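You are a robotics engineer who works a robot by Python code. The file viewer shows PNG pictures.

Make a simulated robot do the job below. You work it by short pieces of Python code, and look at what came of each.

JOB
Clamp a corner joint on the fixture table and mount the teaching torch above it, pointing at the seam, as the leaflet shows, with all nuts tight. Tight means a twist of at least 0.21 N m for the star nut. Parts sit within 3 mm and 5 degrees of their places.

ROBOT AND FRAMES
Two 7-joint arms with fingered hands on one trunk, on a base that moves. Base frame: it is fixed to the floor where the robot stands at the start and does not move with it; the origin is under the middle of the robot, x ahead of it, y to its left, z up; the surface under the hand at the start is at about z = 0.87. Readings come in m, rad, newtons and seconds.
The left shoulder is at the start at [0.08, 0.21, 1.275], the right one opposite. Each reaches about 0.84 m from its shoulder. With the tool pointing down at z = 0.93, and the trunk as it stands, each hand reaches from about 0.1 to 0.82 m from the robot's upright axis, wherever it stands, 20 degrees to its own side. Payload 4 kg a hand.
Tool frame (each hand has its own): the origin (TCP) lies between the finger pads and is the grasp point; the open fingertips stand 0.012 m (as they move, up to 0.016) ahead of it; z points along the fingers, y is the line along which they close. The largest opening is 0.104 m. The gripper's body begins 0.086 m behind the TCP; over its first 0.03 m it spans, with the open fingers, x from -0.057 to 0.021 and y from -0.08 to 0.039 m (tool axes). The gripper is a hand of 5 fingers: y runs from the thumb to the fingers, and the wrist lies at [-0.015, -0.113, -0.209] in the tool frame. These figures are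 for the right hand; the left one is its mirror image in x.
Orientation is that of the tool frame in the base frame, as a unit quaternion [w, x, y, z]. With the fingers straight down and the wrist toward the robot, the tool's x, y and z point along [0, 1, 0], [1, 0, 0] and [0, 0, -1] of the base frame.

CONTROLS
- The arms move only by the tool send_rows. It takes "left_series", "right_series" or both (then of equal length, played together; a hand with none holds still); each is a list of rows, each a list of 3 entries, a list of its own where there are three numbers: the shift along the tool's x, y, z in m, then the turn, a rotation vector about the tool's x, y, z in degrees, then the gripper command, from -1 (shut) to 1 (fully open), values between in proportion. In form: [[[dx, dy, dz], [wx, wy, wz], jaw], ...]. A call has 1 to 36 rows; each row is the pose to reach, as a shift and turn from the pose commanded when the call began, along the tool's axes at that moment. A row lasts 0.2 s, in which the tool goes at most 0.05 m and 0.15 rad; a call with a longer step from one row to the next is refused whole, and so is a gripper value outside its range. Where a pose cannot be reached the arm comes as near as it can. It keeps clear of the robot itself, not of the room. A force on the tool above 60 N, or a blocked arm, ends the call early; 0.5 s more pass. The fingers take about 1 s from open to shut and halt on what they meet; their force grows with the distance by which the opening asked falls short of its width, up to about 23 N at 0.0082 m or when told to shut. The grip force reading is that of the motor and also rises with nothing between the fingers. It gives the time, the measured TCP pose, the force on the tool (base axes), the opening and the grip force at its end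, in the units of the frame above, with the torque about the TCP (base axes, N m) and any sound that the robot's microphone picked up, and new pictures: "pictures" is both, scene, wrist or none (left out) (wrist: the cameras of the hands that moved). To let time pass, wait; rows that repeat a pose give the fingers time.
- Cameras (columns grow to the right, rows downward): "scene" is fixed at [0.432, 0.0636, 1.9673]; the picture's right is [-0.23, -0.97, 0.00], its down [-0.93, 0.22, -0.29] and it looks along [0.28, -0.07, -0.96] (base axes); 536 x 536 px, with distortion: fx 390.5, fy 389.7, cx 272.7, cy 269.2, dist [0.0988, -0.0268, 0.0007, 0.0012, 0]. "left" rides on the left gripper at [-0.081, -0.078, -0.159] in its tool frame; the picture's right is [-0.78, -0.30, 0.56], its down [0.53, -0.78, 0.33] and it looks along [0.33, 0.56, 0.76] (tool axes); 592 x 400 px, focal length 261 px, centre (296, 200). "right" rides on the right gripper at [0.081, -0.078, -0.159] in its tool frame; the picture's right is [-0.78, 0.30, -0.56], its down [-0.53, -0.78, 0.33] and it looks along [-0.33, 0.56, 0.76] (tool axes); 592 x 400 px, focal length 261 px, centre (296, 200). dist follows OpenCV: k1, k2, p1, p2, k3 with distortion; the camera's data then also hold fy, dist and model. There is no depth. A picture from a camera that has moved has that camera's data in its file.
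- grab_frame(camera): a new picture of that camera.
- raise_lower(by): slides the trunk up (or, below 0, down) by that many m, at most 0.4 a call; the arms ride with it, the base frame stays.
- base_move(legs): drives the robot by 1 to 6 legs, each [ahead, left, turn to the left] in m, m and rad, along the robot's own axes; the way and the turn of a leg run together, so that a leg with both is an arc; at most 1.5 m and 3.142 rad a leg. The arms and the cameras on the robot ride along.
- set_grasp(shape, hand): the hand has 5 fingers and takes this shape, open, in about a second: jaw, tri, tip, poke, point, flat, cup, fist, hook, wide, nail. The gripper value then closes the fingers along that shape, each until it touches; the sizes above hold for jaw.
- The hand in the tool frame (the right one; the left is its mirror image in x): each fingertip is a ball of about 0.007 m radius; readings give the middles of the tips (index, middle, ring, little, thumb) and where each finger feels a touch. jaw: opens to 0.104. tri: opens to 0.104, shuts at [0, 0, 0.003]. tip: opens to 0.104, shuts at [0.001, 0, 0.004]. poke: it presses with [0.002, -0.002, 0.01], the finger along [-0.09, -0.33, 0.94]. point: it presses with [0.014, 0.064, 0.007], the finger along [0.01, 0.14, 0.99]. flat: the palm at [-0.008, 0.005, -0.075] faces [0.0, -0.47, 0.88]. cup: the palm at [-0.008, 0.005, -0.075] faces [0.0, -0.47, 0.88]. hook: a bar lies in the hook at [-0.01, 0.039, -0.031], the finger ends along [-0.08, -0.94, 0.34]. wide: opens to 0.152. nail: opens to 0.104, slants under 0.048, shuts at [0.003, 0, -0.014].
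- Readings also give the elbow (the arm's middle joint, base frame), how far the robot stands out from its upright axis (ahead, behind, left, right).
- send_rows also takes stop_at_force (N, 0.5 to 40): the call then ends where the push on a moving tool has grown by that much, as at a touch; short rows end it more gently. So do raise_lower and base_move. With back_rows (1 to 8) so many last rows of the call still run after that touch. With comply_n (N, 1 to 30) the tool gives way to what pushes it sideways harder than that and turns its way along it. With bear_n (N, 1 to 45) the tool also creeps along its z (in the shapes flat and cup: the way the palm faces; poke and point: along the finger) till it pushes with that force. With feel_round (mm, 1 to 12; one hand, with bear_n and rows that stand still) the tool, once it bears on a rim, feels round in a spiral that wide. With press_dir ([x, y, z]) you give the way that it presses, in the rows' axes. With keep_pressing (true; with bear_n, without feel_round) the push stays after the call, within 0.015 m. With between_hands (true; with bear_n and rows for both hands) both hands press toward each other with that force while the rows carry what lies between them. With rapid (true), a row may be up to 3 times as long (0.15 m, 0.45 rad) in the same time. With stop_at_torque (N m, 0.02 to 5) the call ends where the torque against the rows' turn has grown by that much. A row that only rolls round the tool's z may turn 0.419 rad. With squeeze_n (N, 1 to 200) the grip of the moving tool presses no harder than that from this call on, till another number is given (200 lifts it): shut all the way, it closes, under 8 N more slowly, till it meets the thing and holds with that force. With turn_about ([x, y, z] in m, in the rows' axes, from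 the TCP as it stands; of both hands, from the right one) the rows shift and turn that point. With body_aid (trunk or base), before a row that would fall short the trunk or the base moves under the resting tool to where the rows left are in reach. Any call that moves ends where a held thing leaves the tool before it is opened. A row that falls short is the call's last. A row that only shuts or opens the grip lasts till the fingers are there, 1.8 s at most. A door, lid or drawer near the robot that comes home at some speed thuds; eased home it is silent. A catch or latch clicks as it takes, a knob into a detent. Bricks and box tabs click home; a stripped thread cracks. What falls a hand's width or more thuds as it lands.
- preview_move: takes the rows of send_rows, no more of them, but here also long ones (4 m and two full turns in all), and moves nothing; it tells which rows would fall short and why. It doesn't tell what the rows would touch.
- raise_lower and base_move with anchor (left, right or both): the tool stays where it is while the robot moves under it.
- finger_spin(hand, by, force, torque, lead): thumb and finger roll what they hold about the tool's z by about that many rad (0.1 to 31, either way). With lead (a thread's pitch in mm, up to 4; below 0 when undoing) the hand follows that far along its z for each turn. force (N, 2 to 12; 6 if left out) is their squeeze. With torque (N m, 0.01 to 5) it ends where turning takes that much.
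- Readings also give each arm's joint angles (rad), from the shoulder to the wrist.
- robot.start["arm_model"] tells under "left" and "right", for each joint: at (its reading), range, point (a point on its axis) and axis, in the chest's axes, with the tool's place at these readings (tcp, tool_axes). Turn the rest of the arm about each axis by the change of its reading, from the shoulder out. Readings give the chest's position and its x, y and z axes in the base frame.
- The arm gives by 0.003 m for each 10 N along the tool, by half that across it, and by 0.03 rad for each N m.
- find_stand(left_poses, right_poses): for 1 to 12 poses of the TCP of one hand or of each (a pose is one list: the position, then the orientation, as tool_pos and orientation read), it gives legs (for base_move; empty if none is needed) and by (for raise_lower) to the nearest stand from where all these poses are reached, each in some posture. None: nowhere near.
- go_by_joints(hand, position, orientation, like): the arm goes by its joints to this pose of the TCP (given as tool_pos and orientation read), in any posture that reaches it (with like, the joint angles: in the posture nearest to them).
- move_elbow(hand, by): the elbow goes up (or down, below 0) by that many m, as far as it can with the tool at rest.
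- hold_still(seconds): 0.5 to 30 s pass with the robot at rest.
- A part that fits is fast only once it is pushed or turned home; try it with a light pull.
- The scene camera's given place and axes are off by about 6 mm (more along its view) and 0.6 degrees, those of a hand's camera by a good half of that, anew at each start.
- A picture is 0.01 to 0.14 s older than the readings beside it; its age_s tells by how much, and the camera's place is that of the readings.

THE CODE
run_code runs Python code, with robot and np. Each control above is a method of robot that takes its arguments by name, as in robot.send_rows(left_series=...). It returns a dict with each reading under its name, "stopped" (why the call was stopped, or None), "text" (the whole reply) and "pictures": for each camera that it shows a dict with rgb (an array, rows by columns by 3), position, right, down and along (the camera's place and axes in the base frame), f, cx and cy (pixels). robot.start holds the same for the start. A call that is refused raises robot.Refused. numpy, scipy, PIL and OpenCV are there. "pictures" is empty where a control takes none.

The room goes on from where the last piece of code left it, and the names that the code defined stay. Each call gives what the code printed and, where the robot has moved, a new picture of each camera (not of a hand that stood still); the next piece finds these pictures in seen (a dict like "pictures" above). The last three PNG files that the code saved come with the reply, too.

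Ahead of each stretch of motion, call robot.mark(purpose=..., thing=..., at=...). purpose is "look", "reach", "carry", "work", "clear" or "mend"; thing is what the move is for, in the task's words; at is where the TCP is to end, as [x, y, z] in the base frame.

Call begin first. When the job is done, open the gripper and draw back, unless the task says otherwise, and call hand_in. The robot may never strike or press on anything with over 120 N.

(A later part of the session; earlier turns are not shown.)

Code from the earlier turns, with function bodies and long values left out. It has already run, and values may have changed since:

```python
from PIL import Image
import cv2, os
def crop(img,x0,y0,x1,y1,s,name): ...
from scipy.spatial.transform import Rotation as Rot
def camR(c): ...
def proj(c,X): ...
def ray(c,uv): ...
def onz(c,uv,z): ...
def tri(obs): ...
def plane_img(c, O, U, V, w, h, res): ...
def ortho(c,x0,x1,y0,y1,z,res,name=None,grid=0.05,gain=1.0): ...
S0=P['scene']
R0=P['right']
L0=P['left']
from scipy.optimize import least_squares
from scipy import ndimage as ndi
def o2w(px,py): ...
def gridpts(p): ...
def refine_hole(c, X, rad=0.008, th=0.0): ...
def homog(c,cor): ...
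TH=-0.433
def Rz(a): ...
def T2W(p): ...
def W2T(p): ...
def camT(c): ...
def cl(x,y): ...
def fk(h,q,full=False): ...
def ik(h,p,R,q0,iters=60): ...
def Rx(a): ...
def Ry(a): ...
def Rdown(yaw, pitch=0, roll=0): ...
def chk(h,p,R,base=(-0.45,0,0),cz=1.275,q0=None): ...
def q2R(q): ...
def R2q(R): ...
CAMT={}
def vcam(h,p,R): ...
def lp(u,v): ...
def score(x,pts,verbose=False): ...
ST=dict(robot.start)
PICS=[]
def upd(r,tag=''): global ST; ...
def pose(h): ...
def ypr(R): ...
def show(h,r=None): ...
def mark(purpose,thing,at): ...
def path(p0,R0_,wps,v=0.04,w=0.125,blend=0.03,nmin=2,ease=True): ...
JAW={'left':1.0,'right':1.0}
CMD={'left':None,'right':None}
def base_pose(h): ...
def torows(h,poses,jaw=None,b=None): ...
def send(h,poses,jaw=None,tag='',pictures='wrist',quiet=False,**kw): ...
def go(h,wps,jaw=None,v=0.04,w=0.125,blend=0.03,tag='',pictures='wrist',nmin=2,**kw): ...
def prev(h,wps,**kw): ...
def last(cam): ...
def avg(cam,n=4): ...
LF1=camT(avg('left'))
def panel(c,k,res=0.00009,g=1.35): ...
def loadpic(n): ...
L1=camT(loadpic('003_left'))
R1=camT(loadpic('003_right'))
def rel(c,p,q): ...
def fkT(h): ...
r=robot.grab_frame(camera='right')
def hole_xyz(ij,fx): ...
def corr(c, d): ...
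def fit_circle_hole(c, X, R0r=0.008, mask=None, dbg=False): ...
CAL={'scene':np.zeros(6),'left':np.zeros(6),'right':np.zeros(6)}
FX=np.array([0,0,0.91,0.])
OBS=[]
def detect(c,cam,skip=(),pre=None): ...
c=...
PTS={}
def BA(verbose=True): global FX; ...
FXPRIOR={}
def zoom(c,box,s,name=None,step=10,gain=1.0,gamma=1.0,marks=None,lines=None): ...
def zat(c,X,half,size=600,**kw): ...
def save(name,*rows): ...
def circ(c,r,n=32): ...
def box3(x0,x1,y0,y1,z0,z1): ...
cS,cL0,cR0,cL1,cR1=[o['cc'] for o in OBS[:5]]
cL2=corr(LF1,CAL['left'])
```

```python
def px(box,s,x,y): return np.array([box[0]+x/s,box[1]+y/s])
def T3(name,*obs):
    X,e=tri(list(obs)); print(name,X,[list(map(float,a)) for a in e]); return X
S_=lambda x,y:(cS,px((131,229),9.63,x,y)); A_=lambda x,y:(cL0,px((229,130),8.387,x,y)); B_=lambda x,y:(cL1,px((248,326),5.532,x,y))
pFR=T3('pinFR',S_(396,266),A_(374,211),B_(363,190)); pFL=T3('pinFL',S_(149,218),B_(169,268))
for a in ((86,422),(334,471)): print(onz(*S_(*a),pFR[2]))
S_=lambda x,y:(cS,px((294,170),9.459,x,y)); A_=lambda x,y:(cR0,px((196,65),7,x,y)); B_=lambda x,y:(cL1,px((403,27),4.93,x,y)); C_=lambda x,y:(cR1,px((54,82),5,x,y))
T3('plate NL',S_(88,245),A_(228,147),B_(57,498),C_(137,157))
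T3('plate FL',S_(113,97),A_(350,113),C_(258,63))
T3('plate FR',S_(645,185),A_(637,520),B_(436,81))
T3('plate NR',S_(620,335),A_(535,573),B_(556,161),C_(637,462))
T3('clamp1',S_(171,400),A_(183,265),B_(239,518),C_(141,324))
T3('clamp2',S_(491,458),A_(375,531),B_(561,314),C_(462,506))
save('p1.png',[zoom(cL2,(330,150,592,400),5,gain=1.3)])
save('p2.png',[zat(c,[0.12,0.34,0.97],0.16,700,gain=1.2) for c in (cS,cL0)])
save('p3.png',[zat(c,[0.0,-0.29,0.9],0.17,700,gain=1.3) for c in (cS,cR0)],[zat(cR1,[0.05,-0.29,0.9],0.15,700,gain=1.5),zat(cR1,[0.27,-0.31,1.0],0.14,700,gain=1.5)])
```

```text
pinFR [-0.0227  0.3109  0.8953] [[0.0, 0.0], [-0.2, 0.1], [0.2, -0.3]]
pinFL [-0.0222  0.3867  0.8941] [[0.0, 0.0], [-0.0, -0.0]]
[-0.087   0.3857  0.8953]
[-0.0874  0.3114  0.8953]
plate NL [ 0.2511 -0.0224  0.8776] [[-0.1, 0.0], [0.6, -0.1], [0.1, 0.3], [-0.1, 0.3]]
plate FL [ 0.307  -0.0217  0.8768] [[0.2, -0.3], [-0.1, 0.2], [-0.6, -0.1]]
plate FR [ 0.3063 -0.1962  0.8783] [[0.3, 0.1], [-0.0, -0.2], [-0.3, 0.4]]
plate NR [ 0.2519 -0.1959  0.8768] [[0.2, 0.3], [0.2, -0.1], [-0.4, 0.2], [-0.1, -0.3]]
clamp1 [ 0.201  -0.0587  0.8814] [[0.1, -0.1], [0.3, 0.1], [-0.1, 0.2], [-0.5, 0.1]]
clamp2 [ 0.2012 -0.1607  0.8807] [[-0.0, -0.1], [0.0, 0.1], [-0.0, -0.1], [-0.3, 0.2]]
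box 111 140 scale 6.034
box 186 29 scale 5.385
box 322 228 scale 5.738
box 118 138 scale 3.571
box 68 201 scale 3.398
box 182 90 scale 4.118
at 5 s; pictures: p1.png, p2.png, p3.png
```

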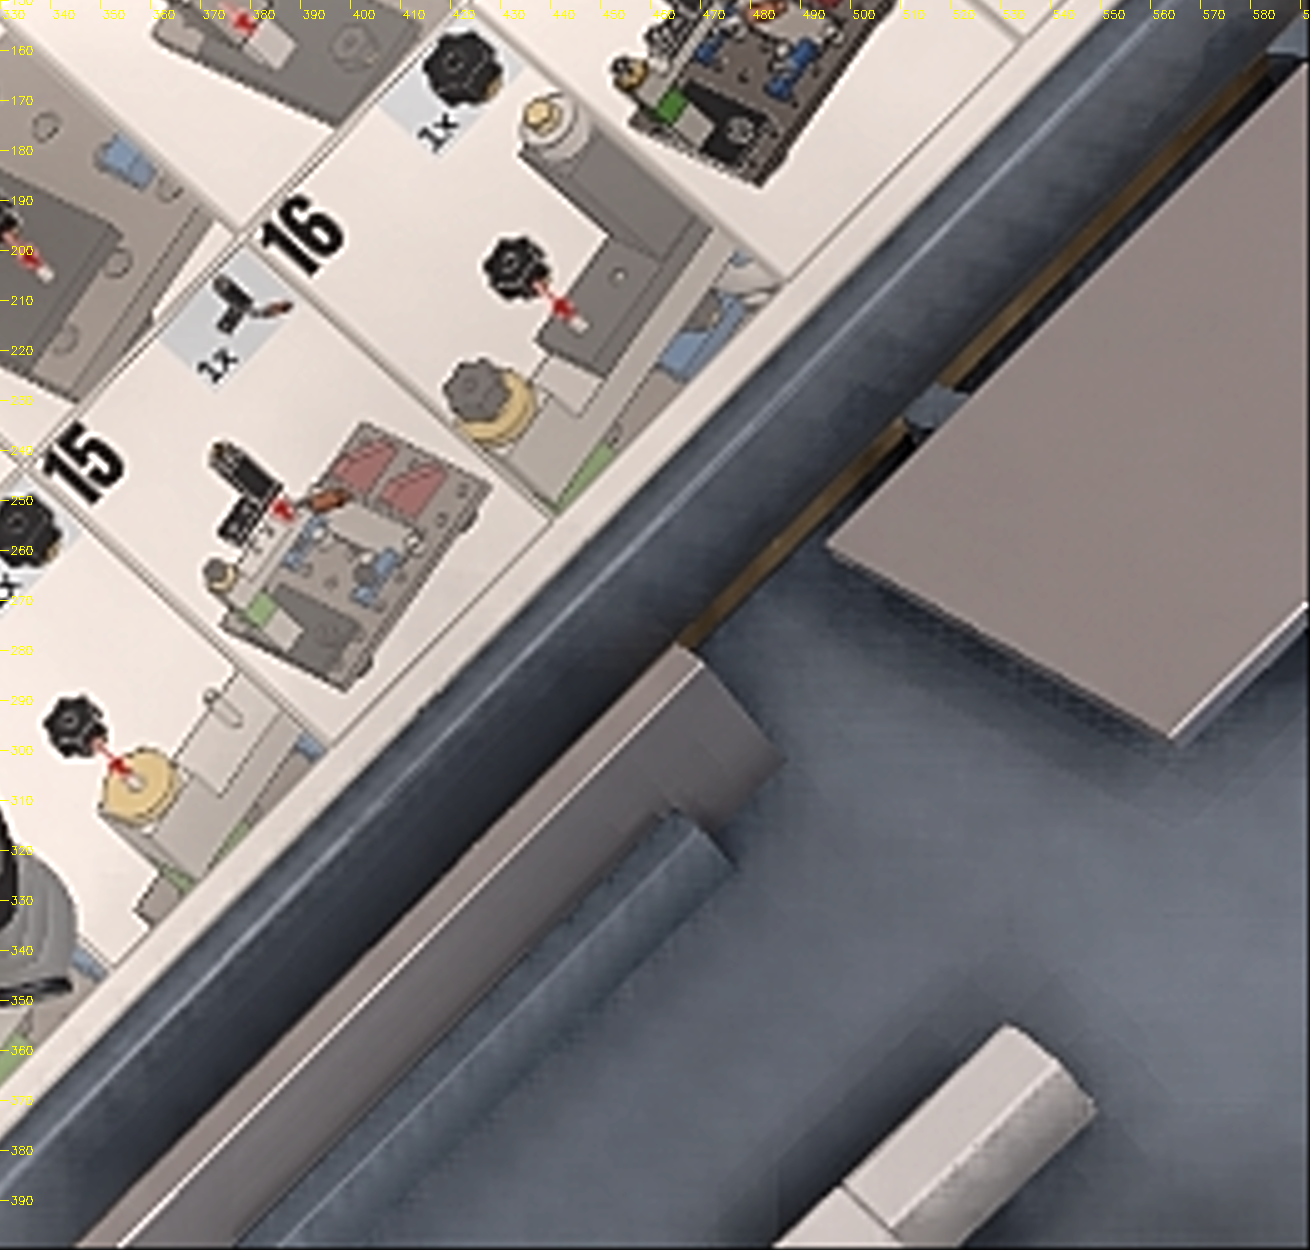

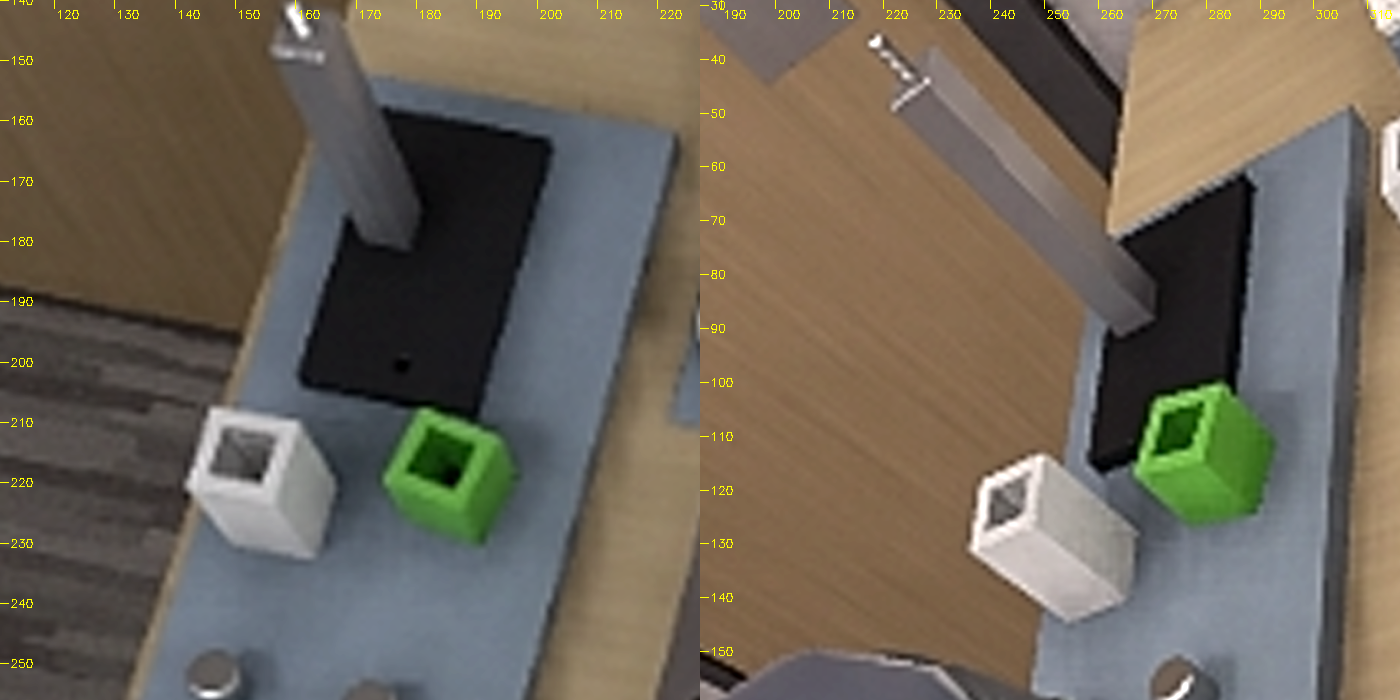

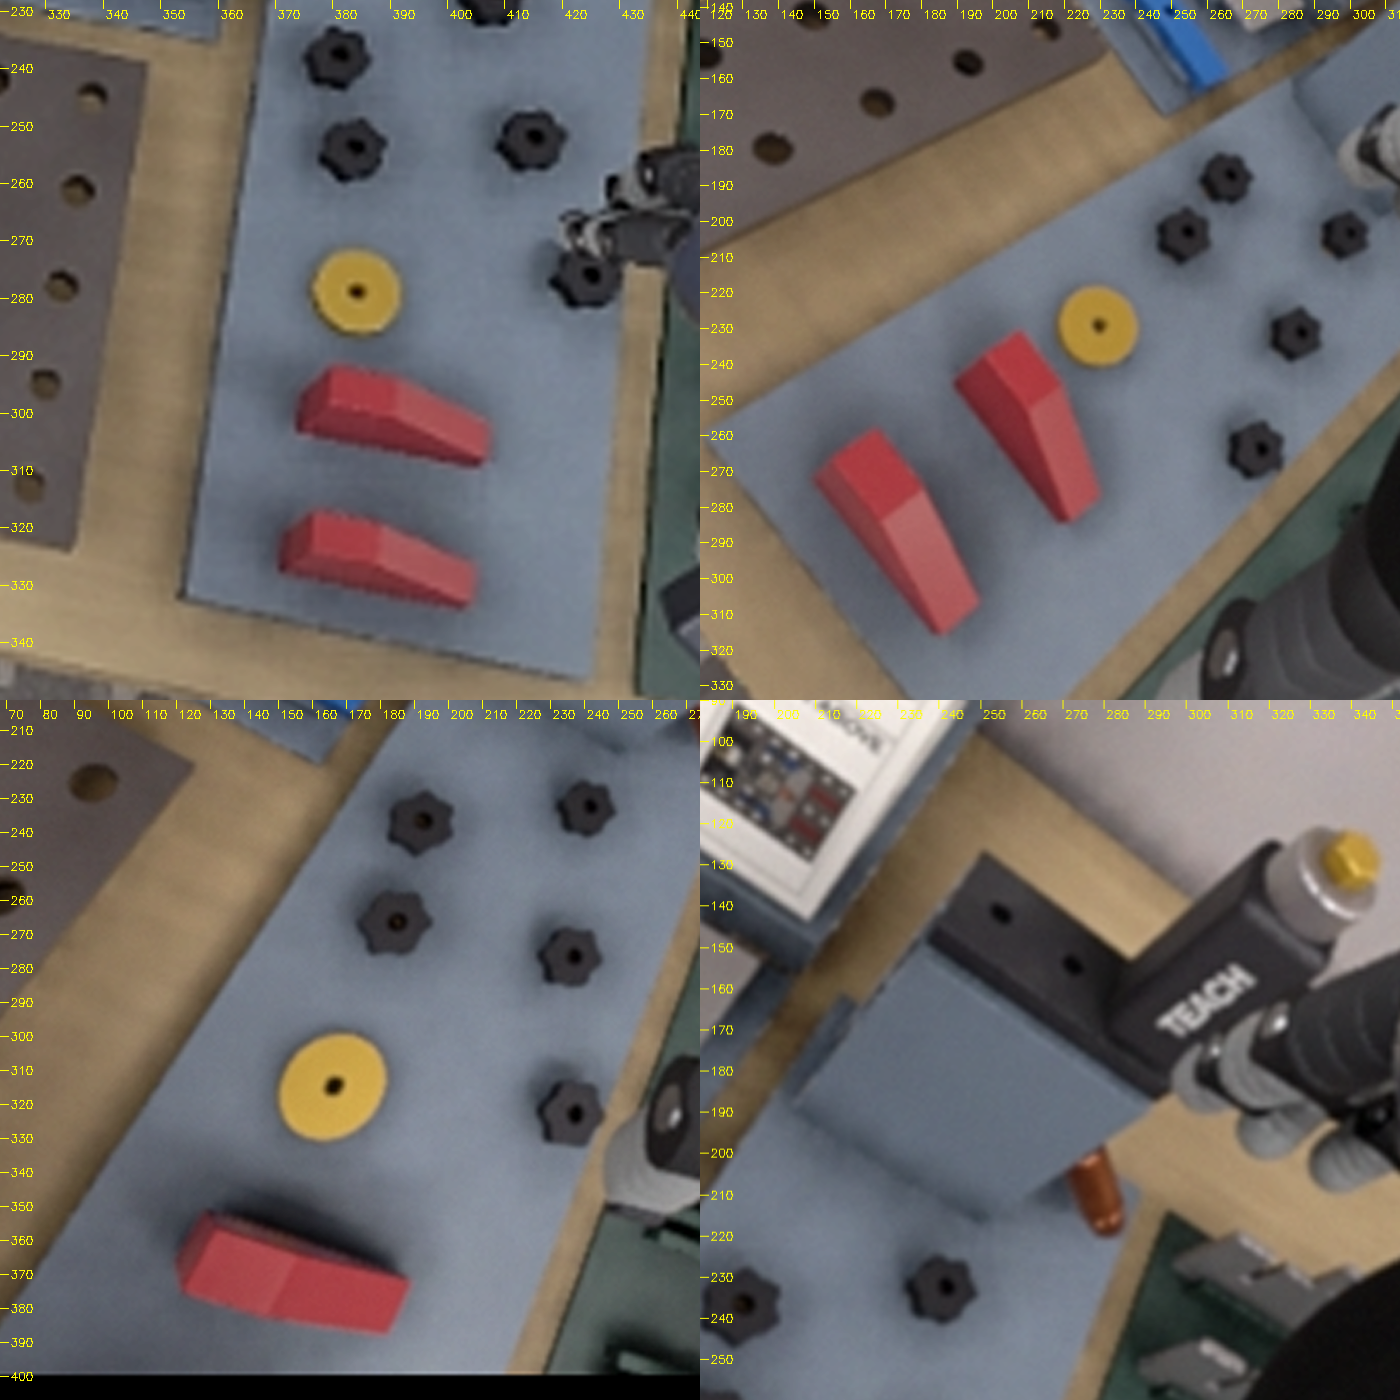

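```python
OBS.append(dict(c=LF1,cam='left',holes={},stand=1,pts={})); OBS[-1]['cc']=cL2
def addpt(name,*obs):
    X=T3(name,*[(OBS[i]['cc'],uv) for i,uv in obs]); PTS[name]=X
    for i,uv in obs: OBS[i]['pts'][name]=np.array(uv,float)
    return X
mk=lambda i,box,s:(lambda x,y:(i,px(box,s,x,y)))
S_=mk(0,(294,170),9.459);A_=mk(2,(196,65),7);B_=mk(3,(403,27),4.93);C_=mk(4,(54,82),5);D_=mk(5,(330,150),5)
addpt('plNL',S_(88,245),A_(228,147),B_(57,498),C_(137,157),D_(1170,735))
addpt('plFL',S_(113,97),A_(350,113),C_(258,63),D_(829,543))
addpt('plFR',S_(645,185),A_(637,520),B_(436,81))
addpt('plNR',S_(620,335),A_(535,573),B_(556,161),C_(637,462))
addpt('cl1',S_(171,400),A_(183,265),B_(239,518),C_(141,324))
addpt('cl2',S_(491,458),A_(375,531),B_(561,314),C_(462,506))
S_=mk(0,(131,229),9.63);A_=mk(1,(229,130),8.387);B_=mk(3,(248,326),5.532)
addpt('pinFR',S_(396,266),A_(374,211),B_(363,190)); addpt('pinFL',S_(149,218),B_(169,268))
S_=mk(0,(322,228),5.738);A_=mk(2,(118,138),3.571);B_=mk(4,(68,201),3.398);C_=mk(4,(182,90),4.118)
addpt('washer',S_(357,292),A_(399,325),B_(334,386))
addpt('nutA',S_(356,146),A_(487,231),B_(397,222))
addpt('nutB',S_(340,54),A_(530,175),B_(423,120))
addpt('nutC',S_(534,136),A_(601,332),B_(574,257))
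addpt('nutD',S_(591,274),A_(561,448),B_(575,413))
addpt('nutE',A_(649,231),B_(590,106))
addpt('wdgF_a',S_(333,366),A_(321,331),B_(215,527))
addpt('wdgF_b',S_(393,411),A_(327,402),B_(269,617))
addpt('wdgF_c',S_(491,430),A_(400,494),B_(409,583))
addpt('wdgF_d',S_(484,466),A_(367,524),B_(389,634))
addpt('wdgN_a',S_(316,510),A_(178,428))
addpt('wdgN_b',S_(377,556),A_(182,516))
addpt('wdgN_d',S_(470,609),A_(242,636))
addpt('torchH1',(0,np.array([340+300/5-.4,130+219/5-.4])),C_(301,213))
addpt('torchH2',(0,np.array([340+362/5-.4,130+230/5-.4])),C_(373,265))
addpt('torchTop',(0,np.array([340+531/5-.4,130+108/5-.4])),C_(655,158))
S_=mk(0,(111,140),6.034);A_=mk(1,(186,29),5.385)
T3('post top NL',*[(OBS[i]['cc'],uv) for i,uv in (S_(273,52),A_(193,108))])
T3('post top NR',*[(OBS[i]['cc'],uv) for i,uv in (S_(323,60),A_(229,80))])
T3('post bot NR',*[(OBS[i]['cc'],uv) for i,uv in (S_(408,251),A_(455,318))])
T3('base FR',*[(OBS[i]['cc'],uv) for i,uv in (S_(551,141),A_(548,172))])
T3('white top FR',*[(OBS[i]['cc'],uv) for i,uv in (S_(301,419),A_(345,454))])
T3('white top NL',*[(OBS[i]['cc'],uv) for i,uv in (S_(187,484),A_(270,548))])
T3('white bot NR',*[(OBS[i]['cc'],uv) for i,uv in (S_(316,558),A_(428,597))])
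T3('green top FR',*[(OBS[i]['cc'],uv) for i,uv in (S_(496,432),A_(527,382))])
T3('green top NL',*[(OBS[i]['cc'],uv) for i,uv in (S_(384,480),A_(434,464))])
T3('green bot NR',*[(OBS[i]['cc'],uv) for i,uv in (S_(484,546),A_(558,513))])
BA()
```

```text
plNL [ 0.2515 -0.0221  0.8769] [[-0.2, 0.0], [0.5, -0.1], [-0.1, 0.5], [-0.1, 0.3], [0.5, -0.7]]
plFL [ 0.3065 -0.0219  0.8771] [[0.2, -0.2], [-0.1, 0.2], [-0.7, -0.1], [-0.5, -0.3]]
plFR [ 0.3063 -0.1962  0.8783] [[0.3, 0.1], [-0.0, -0.2], [-0.3, 0.4]]
plNR [ 0.2519 -0.1959  0.8768] [[0.2, 0.3], [0.2, -0.1], [-0.4, 0.2], [-0.1, -0.3]]
cl1 [ 0.201  -0.0587  0.8814] [[0.1, -0.1], [0.3, 0.1], [-0.1, 0.2], [-0.5, 0.1]]
cl2 [ 0.2012 -0.1607  0.8807] [[-0.0, -0.1], [0.0, 0.1], [-0.0, -0.1], [-0.3, 0.2]]
pinFR [-0.0227  0.3109  0.8953] [[0.0, 0.0], [-0.2, 0.1], [0.2, -0.3]]
pinFL [-0.0222  0.3867  0.8941] [[0.0, 0.0], [-0.0, -0.0]]
washer [ 0.0363 -0.2944  0.8804] [[0.2, -0.1], [-0.0, 0.1], [-0.3, -0.1]]
nutA [ 0.1062 -0.2812  0.8949] [[-0.1, 0.1], [0.3, 0.1], [-0.3, -0.0]]
nutB [ 0.155  -0.2682  0.8925] [[-0.0, 0.0], [0.1, 0.0], [-0.1, -0.0]]
nutC [ 0.1286 -0.367   0.8944] [[0.3, 0.2], [0.0, -0.1], [-0.4, -0.3]]
nutD [ 0.0627 -0.3998  0.8943] [[0.2, 0.1], [0.1, -0.0], [-0.3, -0.1]]
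nutE [ 0.2041 -0.3403  0.8945] [[0.3, 0.2], [-0.4, -0.0]]
wdgF_a [-0.0197 -0.2749  0.9337] [[-0.1, 0.0], [-0.2, -0.2], [0.6, 0.1]]
wdgF_b [-0.0383 -0.3028  0.9416] [[0.2, 0.3], [0.9, 0.1], [-1.3, -0.2]]
wdgF_c [-0.0211 -0.3612  0.8891] [[-0.2, -0.7], [-0.5, 0.7], [-0.0, 0.4]]
wdgF_d [-0.0394 -0.3623  0.8846] [[0.3, -0.2], [0.0, 0.4], [-0.9, -0.1]]
wdgN_a [-0.0893 -0.2749  0.9354] [[-0.0, 0.1], [0.2, -0.1]]
wdgN_b [-0.1065 -0.3033  0.9389] [[0.0, 0.5], [0.8, -0.8]]
wdgN_d [-0.1078 -0.3635  0.8778] [[-0.0, -0.2], [-0.2, 0.3]]
torchH1 [ 0.2757 -0.2608  1.0425] [[0.2, -0.1], [-0.4, -0.0]]
torchH2 [ 0.2722 -0.2917  1.0467] [[0.3, -0.1], [-0.5, -0.1]]
torchTop [ 0.2757 -0.3288  1.158 ] [[0.2, 0.1], [-0.3, -0.3]]
post top NL [0.2196 0.3816 1.0468] [[-0.0, 0.0], [0.0, -0.0]]
post top NR [0.2206 0.3583 1.0472] [[0.3, -0.1], [-0.2, 0.3]]
post bot NR [0.2194 0.3586 0.8853] [[0.4, -0.2], [-0.3, 0.4]]
base FR [0.2961 0.3044 0.8835] [[0.3, -0.1], [-0.2, 0.2]]
white top FR [0.0951 0.3659 0.9393] [[-0.3, 0.1], [0.2, -0.3]]
white top NL [0.0519 0.4056 0.9427] [[0.1, -0.1], [-0.1, 0.1]]
white bot NR [0.0516 0.3637 0.874 ] [[0.0, -0.0], [-0.0, 0.0]]
green top FR [0.1202 0.2819 0.9115] [[0.5, -0.2], [-0.4, 0.4]]
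green top NL [0.0804 0.3233 0.924 ] [[0.6, -0.3], [-0.5, 0.5]]
green bot NR [0.0742 0.2855 0.8733] [[-0.1, 0.0], [0.1, -0.1]]
FX [ 0.0019  0.0017  0.9084 -0.0012] sd [0.0022 0.0021 0.0022 0.0031] od [ 0.0002  0.0008 -0.    ]
scene [-0.0004  0.0002  0.0082 -0.0019 -0.001  -0.005 ]
left [-0.0034  0.0009 -0.0005  0.0024 -0.0015  0.0036]
right [ 0.0022  0.0007  0.0032  0.0001  0.0005 -0.0002]
scene [-0.      0.      0.0001 -0.0001 -0.     -0.0002] 0.12
left [-0.0004 -0.0001 -0.0001 -0.0004  0.0001  0.0004] 0.07
right [ 0.0007 -0.0003 -0.0009  0.      0.0007 -0.0006] 0.10
left [ 0.      0.0005  0.0001  0.001  -0.0003 -0.    ] 0.05
right [-0.0004  0.0004  0.0014  0.     -0.0006  0.0006] 0.09
left [ 0.     -0.0002 -0.     -0.0002 -0.      0.0002] 0.03
at 5 s; pictures: none, as the robot has not moved
```

```python
cS,cL0,cR0,cL1,cR1,cL2=[o['cc'] for o in OBS[:6]]
TRK=[]
def blendpose(a,b,k):
    return a[0]+(b[0]-a[0])*k, a[1]@Rot.from_rotvec(k*Rot.from_matrix(a[1].T@b[1]).as_rotvec()).as_matrix()
def send(h,poses,jaw=None,tag='',pictures='wrist',quiet=False,k=0.35,**kw):
    rows=torows(h,poses,jaw)
    r=upd(robot.send_rows(**{h+'_series':rows},pictures=pictures,**kw),tag)
    JAW[h]=rows[-1][2]; m=pose(h); d=m[0]-poses[-1][0]
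    free=r['stopped'] is None and not any(a in kw for a in('bear_n','comply_n','turn_about')) and np.linalg.norm(d)<0.006
    CMD[h]=blendpose(poses[-1],m,k) if free else m
    TRK.append((h,poses[-1],m,fkT(h),free))
    if not quiet: show(h); print('    meas-cmd mm',np.round(d*1000,1),' fk-cmd',np.round((fkT(h)[0]-poses[-1][0])*1000,1))
    return r
def shape(h,s):
    r=upd(robot.set_grasp(shape=s,hand=h)); JAW[h]=1.0; print(s,ST[h+'_grip_width'],ST[h+'_fingertips']); return r
def jw(w): return float(np.clip(w/0.104*2-1,-1,1))
def cam(h): return corr(camT(last(h)),CAL[h])
PIN=[np.array(a) for a in ([-0.0874,0.3114,0.895],[-0.0227,0.311,0.895],[-0.087,0.386,0.895],[-0.0222,0.3867,0.895])]
hov=PIN[0]+[0,0,0.055]
mark('reach','stop pin',PIN[0]+[0,0,-0.006])
shape('left','tri')
wps=[(np.array([0.12,0.17,1.06]),Rdown(-10,10,0)),(np.array([-0.06,0.29,1.0]),Rdown(0)),(hov,Rdown(0))]
prev('left',wps)
```

```text
tri 0.1022 [[-0.0083, 0.0575, 0.0028], [0.0094, 0.0587, 0.0044], [0.0247, -0.0075, -0.0516], [0.0356, -0.0088, -0.0565], [-0.0002, -0.0588, 0.0019]]
15 every row is in reach
left fingertips at the last pose, as now bent (base frame): [[0.843, 0.256, 0.946], [0.851, 0.271, 0.945], [0.798, 0.313, 1.001], [0.8, 0.324, 1.005], [0.74, 0.312, 0.947]]
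at 6 s; pictures: scene
```

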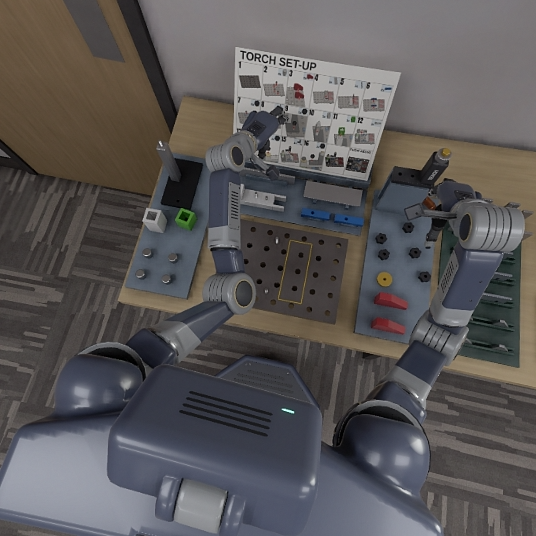

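```python
go('left',wps,jaw=jw(0.05),tag='hover pin0')
c=cam('left')
print(ST['left_fingertips'])
save('p1.png',zoom(c,(230,130,450,350),5,lines=[circ(p,0.012) for p in PIN],gain=1.2))
```

```text
t10.8 left p [-0.0877  0.3112  0.9496] ypr [0.2 0.3 0.2] F [ 0.8  0.7 -0.6] M [ 0.05 -0.01  0.  ] w 0.0491 gf 0.1 q [-0.78 -0.28  1.28  2.22  0.5  -1.48 -0.26] stop: None
    left joints allow a turn about the tool's z of: [2.094, -4.363]
    meas-cmd mm [-0.3 -0.2 -0.4]  fk-cmd [-4.1  0.8  2. ]
[[-0.0081, 0.0319, 0.0041], [0.0095, 0.0319, 0.0036], [0.0245, -0.0073, -0.0554], [0.0368, -0.0081, -0.0614], [0.0003, -0.034, 0.003]]
at 11 s; pictures: scene, left, p1.png
```

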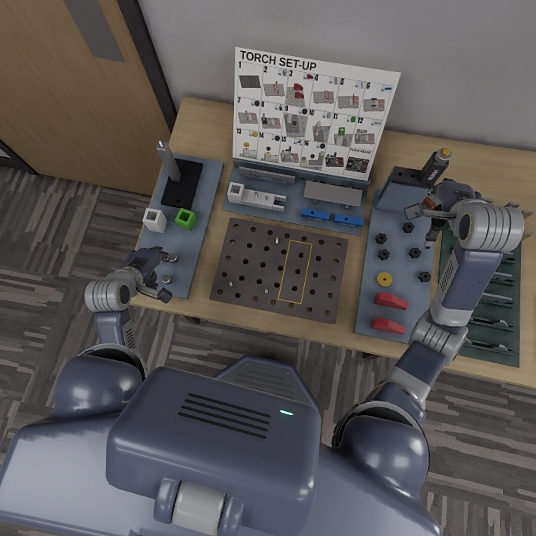

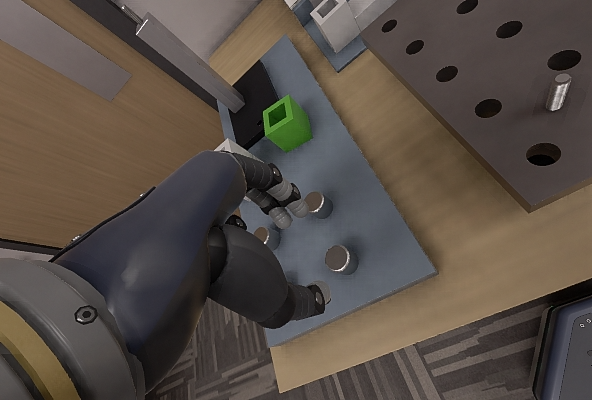

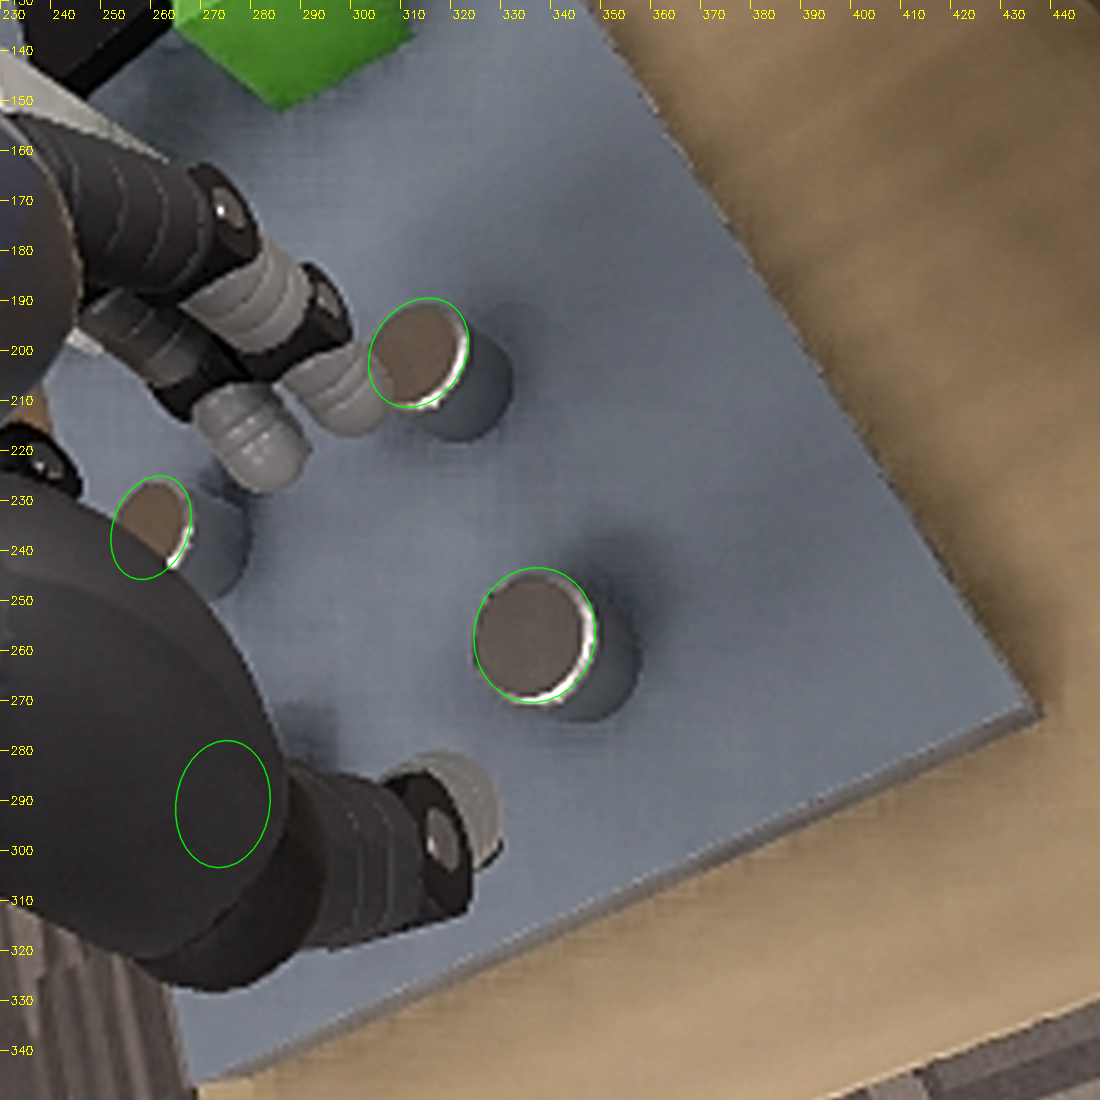

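```python
def addobs(h,skip=()):
    c=camT(last(h)); o=detect(c,h,skip); OBS.append(dict(c=c,cam=h,holes=o,stand=1,pts={},cc=corr(c,CAL[h]))); print('holes',len(o)); return OBS[-1]
o=addobs('left'); o['pts']['pinFR']=px((230,130),5,418,352)
BA()
# nominal mount from all the data
def mount_est(h):
    A=[];Bm=[]
    for c in PICS:
        if c['cam']==h:
            R=q2R(c['tq']); A.append(R.T@(c['position']-c['tp'])); Bm.append(camR(c)@R)
    return np.mean(A,0),Rot.from_matrix(np.array(Bm)).mean().as_matrix(),np.std(A,0)
print(mount_est('left'))
CAMT['left']=(np.array([-0.081,-0.078,-0.159]),CAMT['left'][1]); CAMT['right']=(np.array([0.081,-0.078,-0.159]),CAMT['right'][1])
def toolcam(h,rgb=None):
    c=corr(vcam(h,np.zeros(3),np.eye(3)),CAL[h]); c['rgb']=last(h)['rgb'] if rgb is None else rgb; return c
def ball(c,X,r):
    d=np.array(X)-c['position']; d/=np.linalg.norm(d); a=np.cross(d,[0.3,0.5,0.8]); a/=np.linalg.norm(a); b=np.cross(d,a)
    t=np.linspace(0,2*np.pi,25); return np.array(X)+r*(np.outer(np.cos(t),a)+np.outer(np.sin(t),b))
tc=toolcam('left')
save('p1.png',zoom(tc,(250,170,350,320),7,lines=[ball(tc,f,0.007) for f in np.array(ST['left_fingertips'])[[0,1,4]]],gain=1.3))
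```

```text
holes 6
FX [ 0.0018  0.0017  0.9083 -0.0011] sd [0.002  0.0021 0.0021 0.0027] od [0.0002 0.0008 0.0002]
scene [-0.0007  0.0004  0.0084 -0.002  -0.0013 -0.005 ]
left [-0.0035  0.0009 -0.0007  0.0018 -0.0017  0.0034]
right [ 0.0022  0.0009  0.0032  0.0001  0.0004 -0.0003]
scene [-0.      0.      0.0001 -0.0001 -0.0001 -0.0002] 0.12
left [-0.0003 -0.0001  0.0001  0.0002  0.0002  0.0003] 0.07
right [ 0.0007 -0.0003 -0.0009  0.0001  0.0006 -0.0007] 0.10
left [ 0.0001  0.0007  0.0003  0.0015 -0.0001  0.0003] 0.06
right [-0.0004  0.0004  0.0014 -0.     -0.0005  0.0006] 0.09
left [ 0.     -0.0001 -0.     -0.0001 -0.      0.0001] 0.02
left [-0.0002 -0.0004 -0.0005 -0.0012 -0.0003 -0.0003] 0.04
(array([-0.0818, -0.0787, -0.1581]), array([[-0.7757, -0.2948,  0.558 ],
       [ 0.5347, -0.7767,  0.3329],
       [ 0.3352,  0.5566,  0.7601]]), array([0.001 , 0.0005, 0.001 ]))
at 11 s; pictures: p1.png
```

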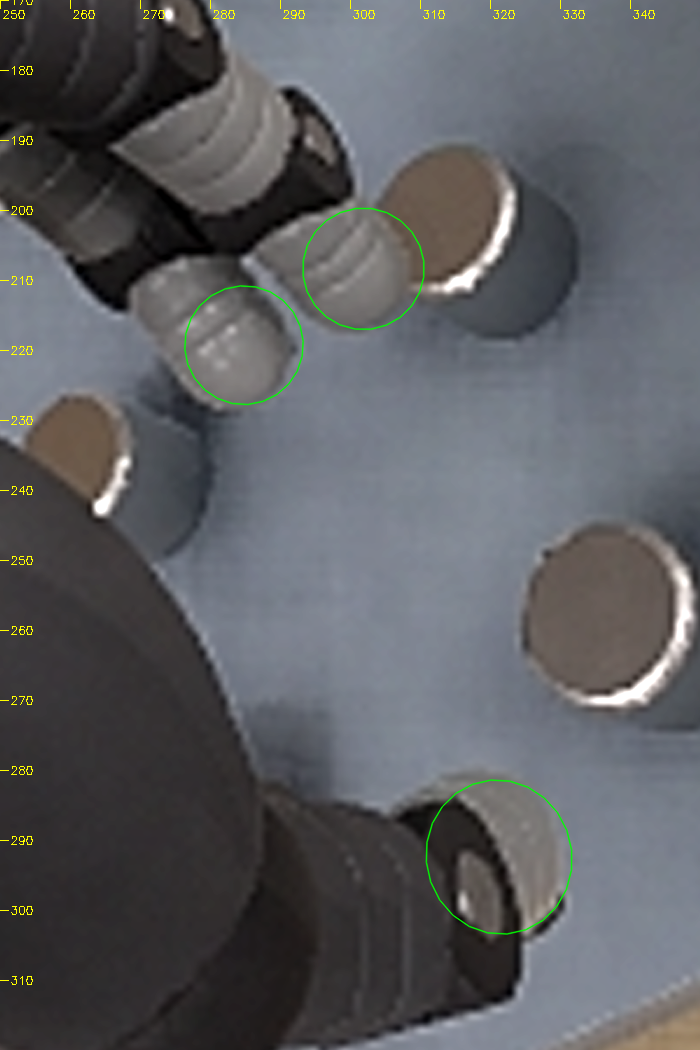

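```python
g=PIN[0]+[-0.0003,-0.0003,-0.006]
go('left',[(g,Rdown(0))],v=0.025,pictures='none')
def grip(h,jaw=-1,sq=None,n=1,**kw):
    p,R=base_pose(h)
    if sq is not None: kw['squeeze_n']=sq
    r=send(h,[(p,R)]*n,jaw,k=0.2,**kw); print('    tips',ST[h+'_fingertips']); return r
grip('left',-1,sq=12)
```

```text
t12.4 left p [-0.0911  0.3103  0.8873] ypr [-0.1  0.2  0.1] F [ 0.4 -0.8  0.2] M [-0.04  0.01 -0.03] w 0.0497 gf 0.1 q [-0.61 -0.45  0.96  2.09  0.5  -1.16 -0.21] stop: None
    left joints allow a turn about the tool's z of: [2.094, -4.363]
    meas-cmd mm [-3.4 -0.8 -1.7]  fk-cmd [-5.7 -0.7  0.4]
t15.5 left p [-0.09    0.3101  0.8888] ypr [ 0.1 -0.2  0.1] F [ 0.1  1.2 -0.9] M [ 0.06 -0.01 -0.01] w 0.0218 gf 9.3 q [-0.62 -0.44  0.97  2.09  0.5  -1.18 -0.21] stop: None
    left_mean force: [0.12, 0.1, -0.12] | left_touch: [[-0.0063, 0.0163, 0.0046], [0.0062, 0.0149, 0.0036], -, -, [-0.0013, -0.0077, 0.0015]] | right_mean force: [-0.1, 0.15, 0.06] | left joints allow a turn about the tool's z of: [2.094, -4.189]
    meas-cmd mm [-1.1 -0.7  0.4]  fk-cmd [-3.9 -0.2  1.8]
    tips [[-0.0086, 0.02, 0.004], [0.0088, 0.0181, 0.0031], [0.0253, -0.0062, -0.064], [0.0366, -0.0074, -0.0706], [0.0, -0.0138, 0.0021]]
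at 15 s; pictures: scene, left
```

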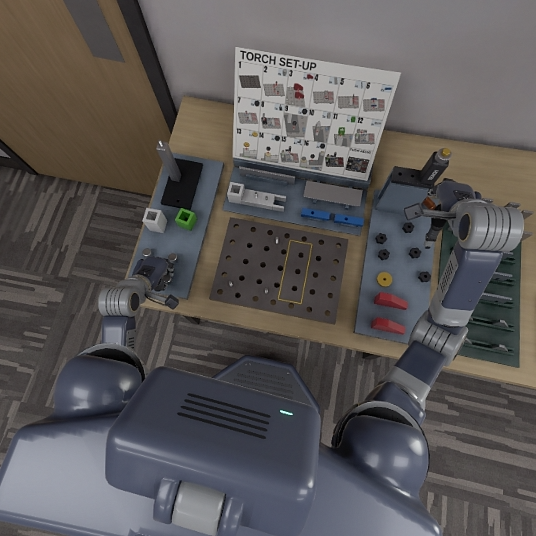

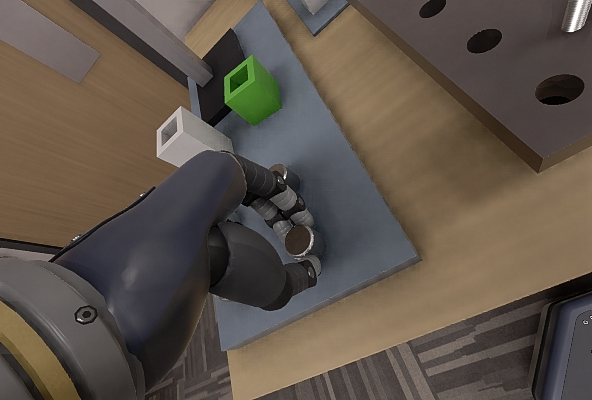

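```python
def F(x,y,z=0): return FX[:3]+Rz(FX[3])@np.array([x,y,z])
p,R=base_pose('left'); H1=F(0.1,-0.05); Rp=Rdown(-25)
hov=H1+[0,0,0.047]-Rp@np.array([0,0.003,0])
mark('carry','stop pin',H1+[0,0,0.014])
ps=path(p,R,[(p+[0,0,0.03],R)],v=0.015,nmin=3)
ps=ps[:-1]+path(*ps[-2],[(p+[0,0,0.06],R),(p+[0.03,-0.06,0.105],Rdown(-4)),(hov+[-0.02,0.04,0.04],Rp),(hov,Rp)],blend=0.025)
send('left',ps,tag='pin1 hover')
print(ST['left_fingertips'])
o=addobs('left'); c=o['cc']
save('p1.png',zoom(c,(260,190,380,310),9,lines=[circ(H1,0.008)],gain=1.4))
```

```text
t20.3 left p [ 0.0973 -0.0486  0.957 ] ypr [-24.7   0.2  -0.3] F [-0.3  0.5 -1.1] M [ 0.01 -0.03 -0.03] w 0.0198 gf 11.6 q [-1.    0.74  0.81  1.44 -0.35 -1.31 -0.3 ] stop: None
    left_touch: [[-0.0063, 0.0145, 0.004], [0.0057, 0.0136, 0.0038], -, -, [-0.0008, -0.0072, 0.0017]] | left joints allow a turn about the tool's z of: [1.92, -2.094]
    meas-cmd mm [-1.8 -1.4  1.7]  fk-cmd [-4.6 -0.3  3.5]
[[-0.009, 0.0188, 0.0038], [0.0085, 0.017, 0.0037], [0.0253, -0.0043, -0.0657], [0.0366, -0.0051, -0.0703], [0.0, -0.0138, 0.0021]]
holes 8
at 20 s; pictures: scene, left, p1.png
```

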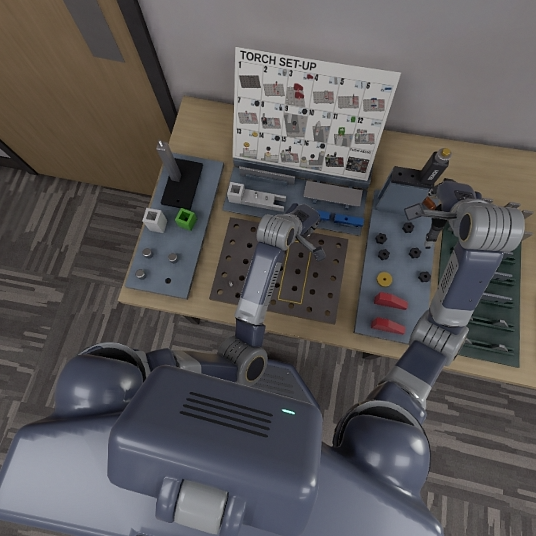

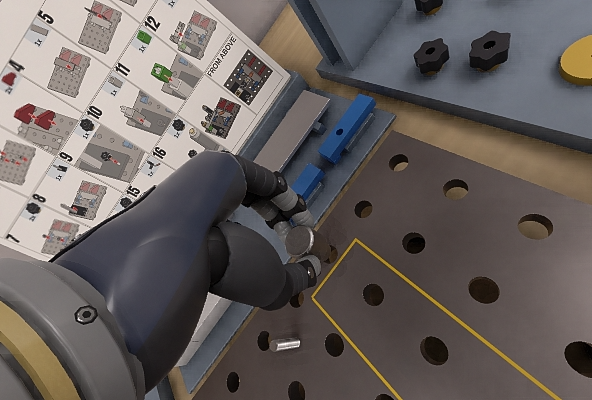

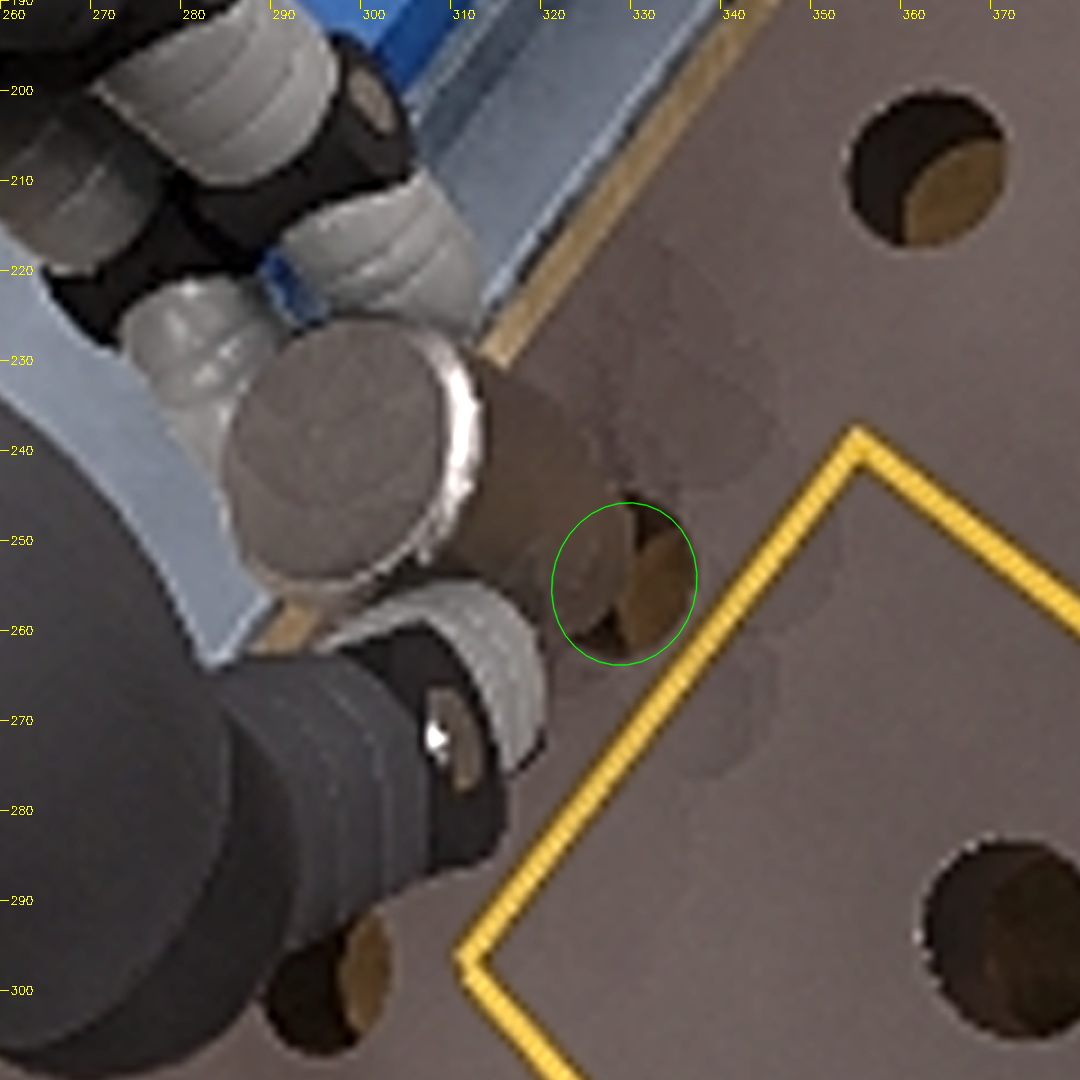

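```python
BA()
def loc(h,o=None):
    """tool pose in the bench frame from the fitted camera pose of the last observation"""
    o=OBS[-1] if o is None else o
    tc=corr(vcam(h,np.zeros(3),np.eye(3)),CAL[h]); R=camR(o['cc']).T@camR(tc)
    return o['cc']['position']-R@tc['position'],R
p,R=loc('left'); print('cam-based',p,ypr(R),'cmd',CMD['left'][0],ypr(CMD['left'][1]))
tc=toolcam('left')
pc=onz(tc,np.array([299.1,240.5]),-0.005); print(pc)
save('p1.png',zoom(tc,(275,215,345,275),14,lines=[circ(pc,0.012),circ(pc+[0,0,0.019],0.012),circ(pc+[0,0,0.035],0.007)],gain=1.8),zoom(tc,(275,215,345,275),14,gain=2.2)[200:])
```

```text
FX [ 0.0017  0.0014  0.9083 -0.0011] sd [0.0018 0.0018 0.002  0.0026] od [0.0002 0.0008 0.    ]
scene [-0.0007  0.0005  0.0084 -0.002  -0.0014 -0.0049]
left [-0.0032  0.0011 -0.0007  0.0019 -0.0016  0.0039]
right [ 0.0023  0.001   0.0032  0.0001  0.0004 -0.0001]
scene [-0.      0.      0.0001 -0.0001 -0.0001 -0.0002] 0.12
left [-0.0004 -0.0001  0.     -0.      0.0002  0.0002] 0.07
right [ 0.0007 -0.0003 -0.0009  0.      0.0007 -0.0007] 0.10
left [ 0.      0.0006  0.0002  0.0012 -0.0002  0.    ] 0.06
right [-0.0004  0.0004  0.0014 -0.     -0.0006  0.0006] 0.09
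left [ 0.     -0.0002 -0.     -0.0002 -0.      0.0002] 0.03
left [-0.0002 -0.0005 -0.0006 -0.0015 -0.0003 -0.0004] 0.04
left [0.0002 0.0003 0.0003 0.0008 0.0001 0.0006] 0.06
cam-based [ 0.0968 -0.0483  0.9568] [-24.6965   0.1348  -0.2815] cmd [ 0.0984 -0.0477  0.9559] [-24.8935   0.0853  -0.1168]
[-0.001   0.0033 -0.005 ]
at 20 s; pictures: p1.png
```

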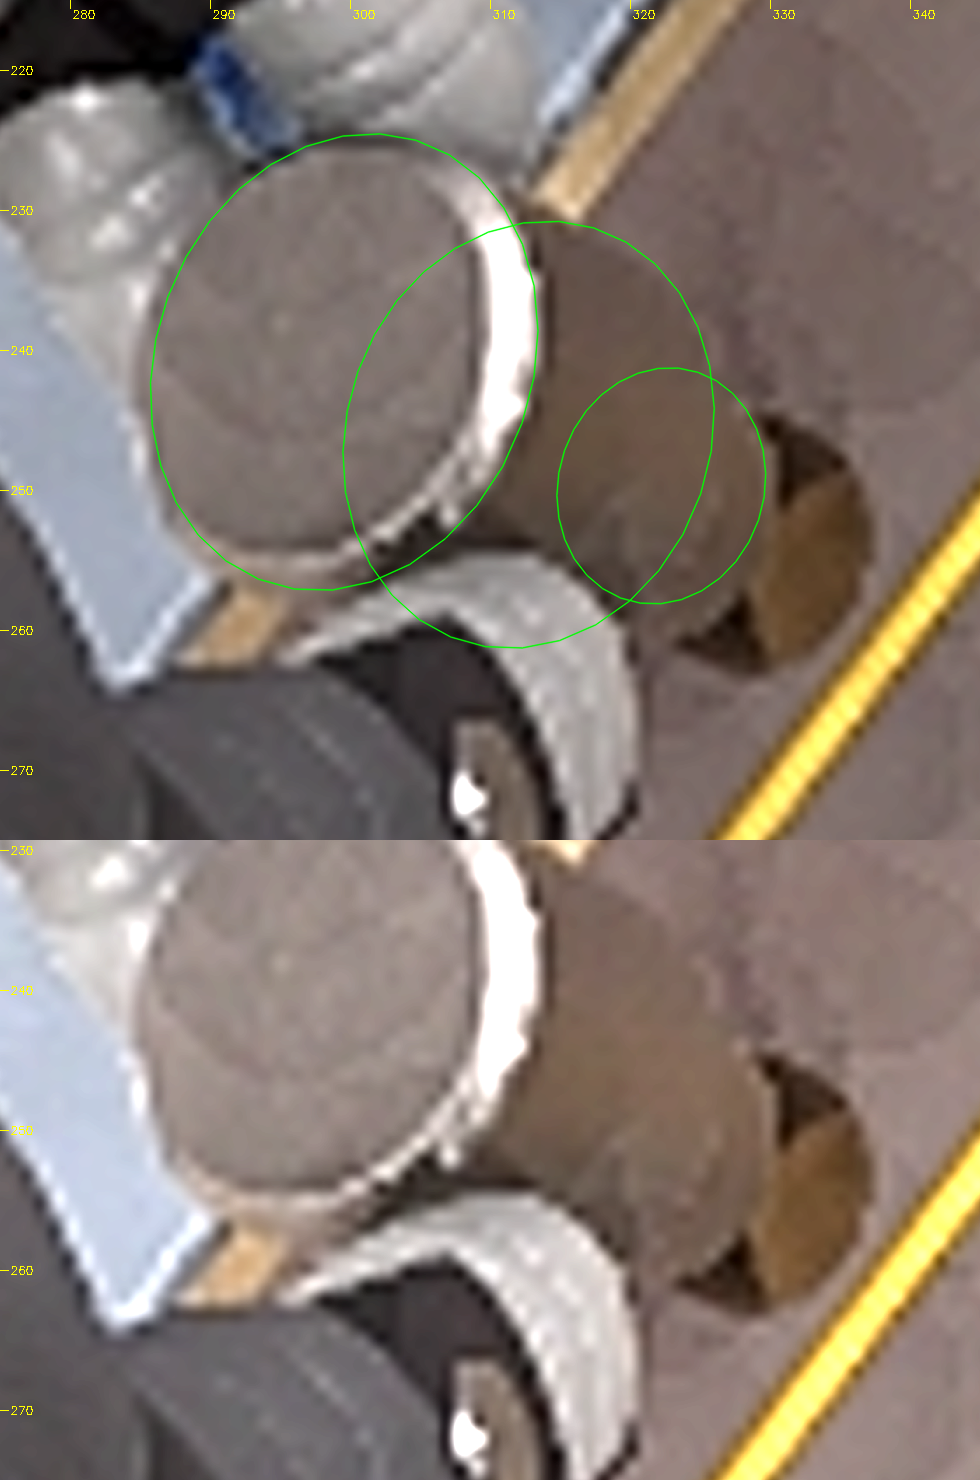

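```python
tip=onz(tc,np.array([322.7,252.3]),0.030); print(tip)
CMD['left']=loc('left')
Rp=Rdown(-25,3.3,0); tip=np.array([0.0001,0.0013,0.030]); H1=F(0.1,-0.05)
p1=H1+[0,0,0.006]-Rp@tip; p2=H1+[0,0,-0.019]-Rp@tip
p,R=base_pose('left')
ps=[(p1+[0,0,0.005],Rp),(p1,Rp)]+[(p1+(p2-p1)*k/6,Rp) for k in range(1,7)]
send('left',ps,stop_at_force=6)
print(ST['left_fingertips'])
```

```text
[-0.0006  0.001   0.03  ]
t23.0 left p [ 0.1004 -0.0469  0.923 ] ypr [-25.3   3.4   0.2] F [-1.7  0.1  1.2] M [-0.02  0.05 -0.03] w 0.0198 gf 12.3 q [-1.01  0.64  0.83  1.42 -0.28 -1.17 -0.3 ] stop: stopped in row 8 (left hand): the force on the tool changed by as much as was asked; the commanded pose now lies on the row's line, as far along as the tool got
    left_touch: [[-0.0065, 0.0156, 0.004], [0.0059, 0.0133, 0.0033], -, -, [-0.0021, -0.0077, 0.0033]] | left joints allow a turn about the tool's z of: [1.92, -2.094] | stopped in row 8 (left hand): the force on the tool changed by as much as was asked; the commanded pose now lies on the row's line, as far along as the tool got
    meas-cmd mm [1.6 0.6 3.8]  fk-cmd [-0.8  2.9  6.7]
[[-0.0091, 0.0189, 0.0035], [0.0085, 0.017, 0.0037], [0.0253, -0.0043, -0.0657], [0.0366, -0.0051, -0.0703], [-0.001, -0.0132, 0.0021]]
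at 23 s; pictures: scene, left
```

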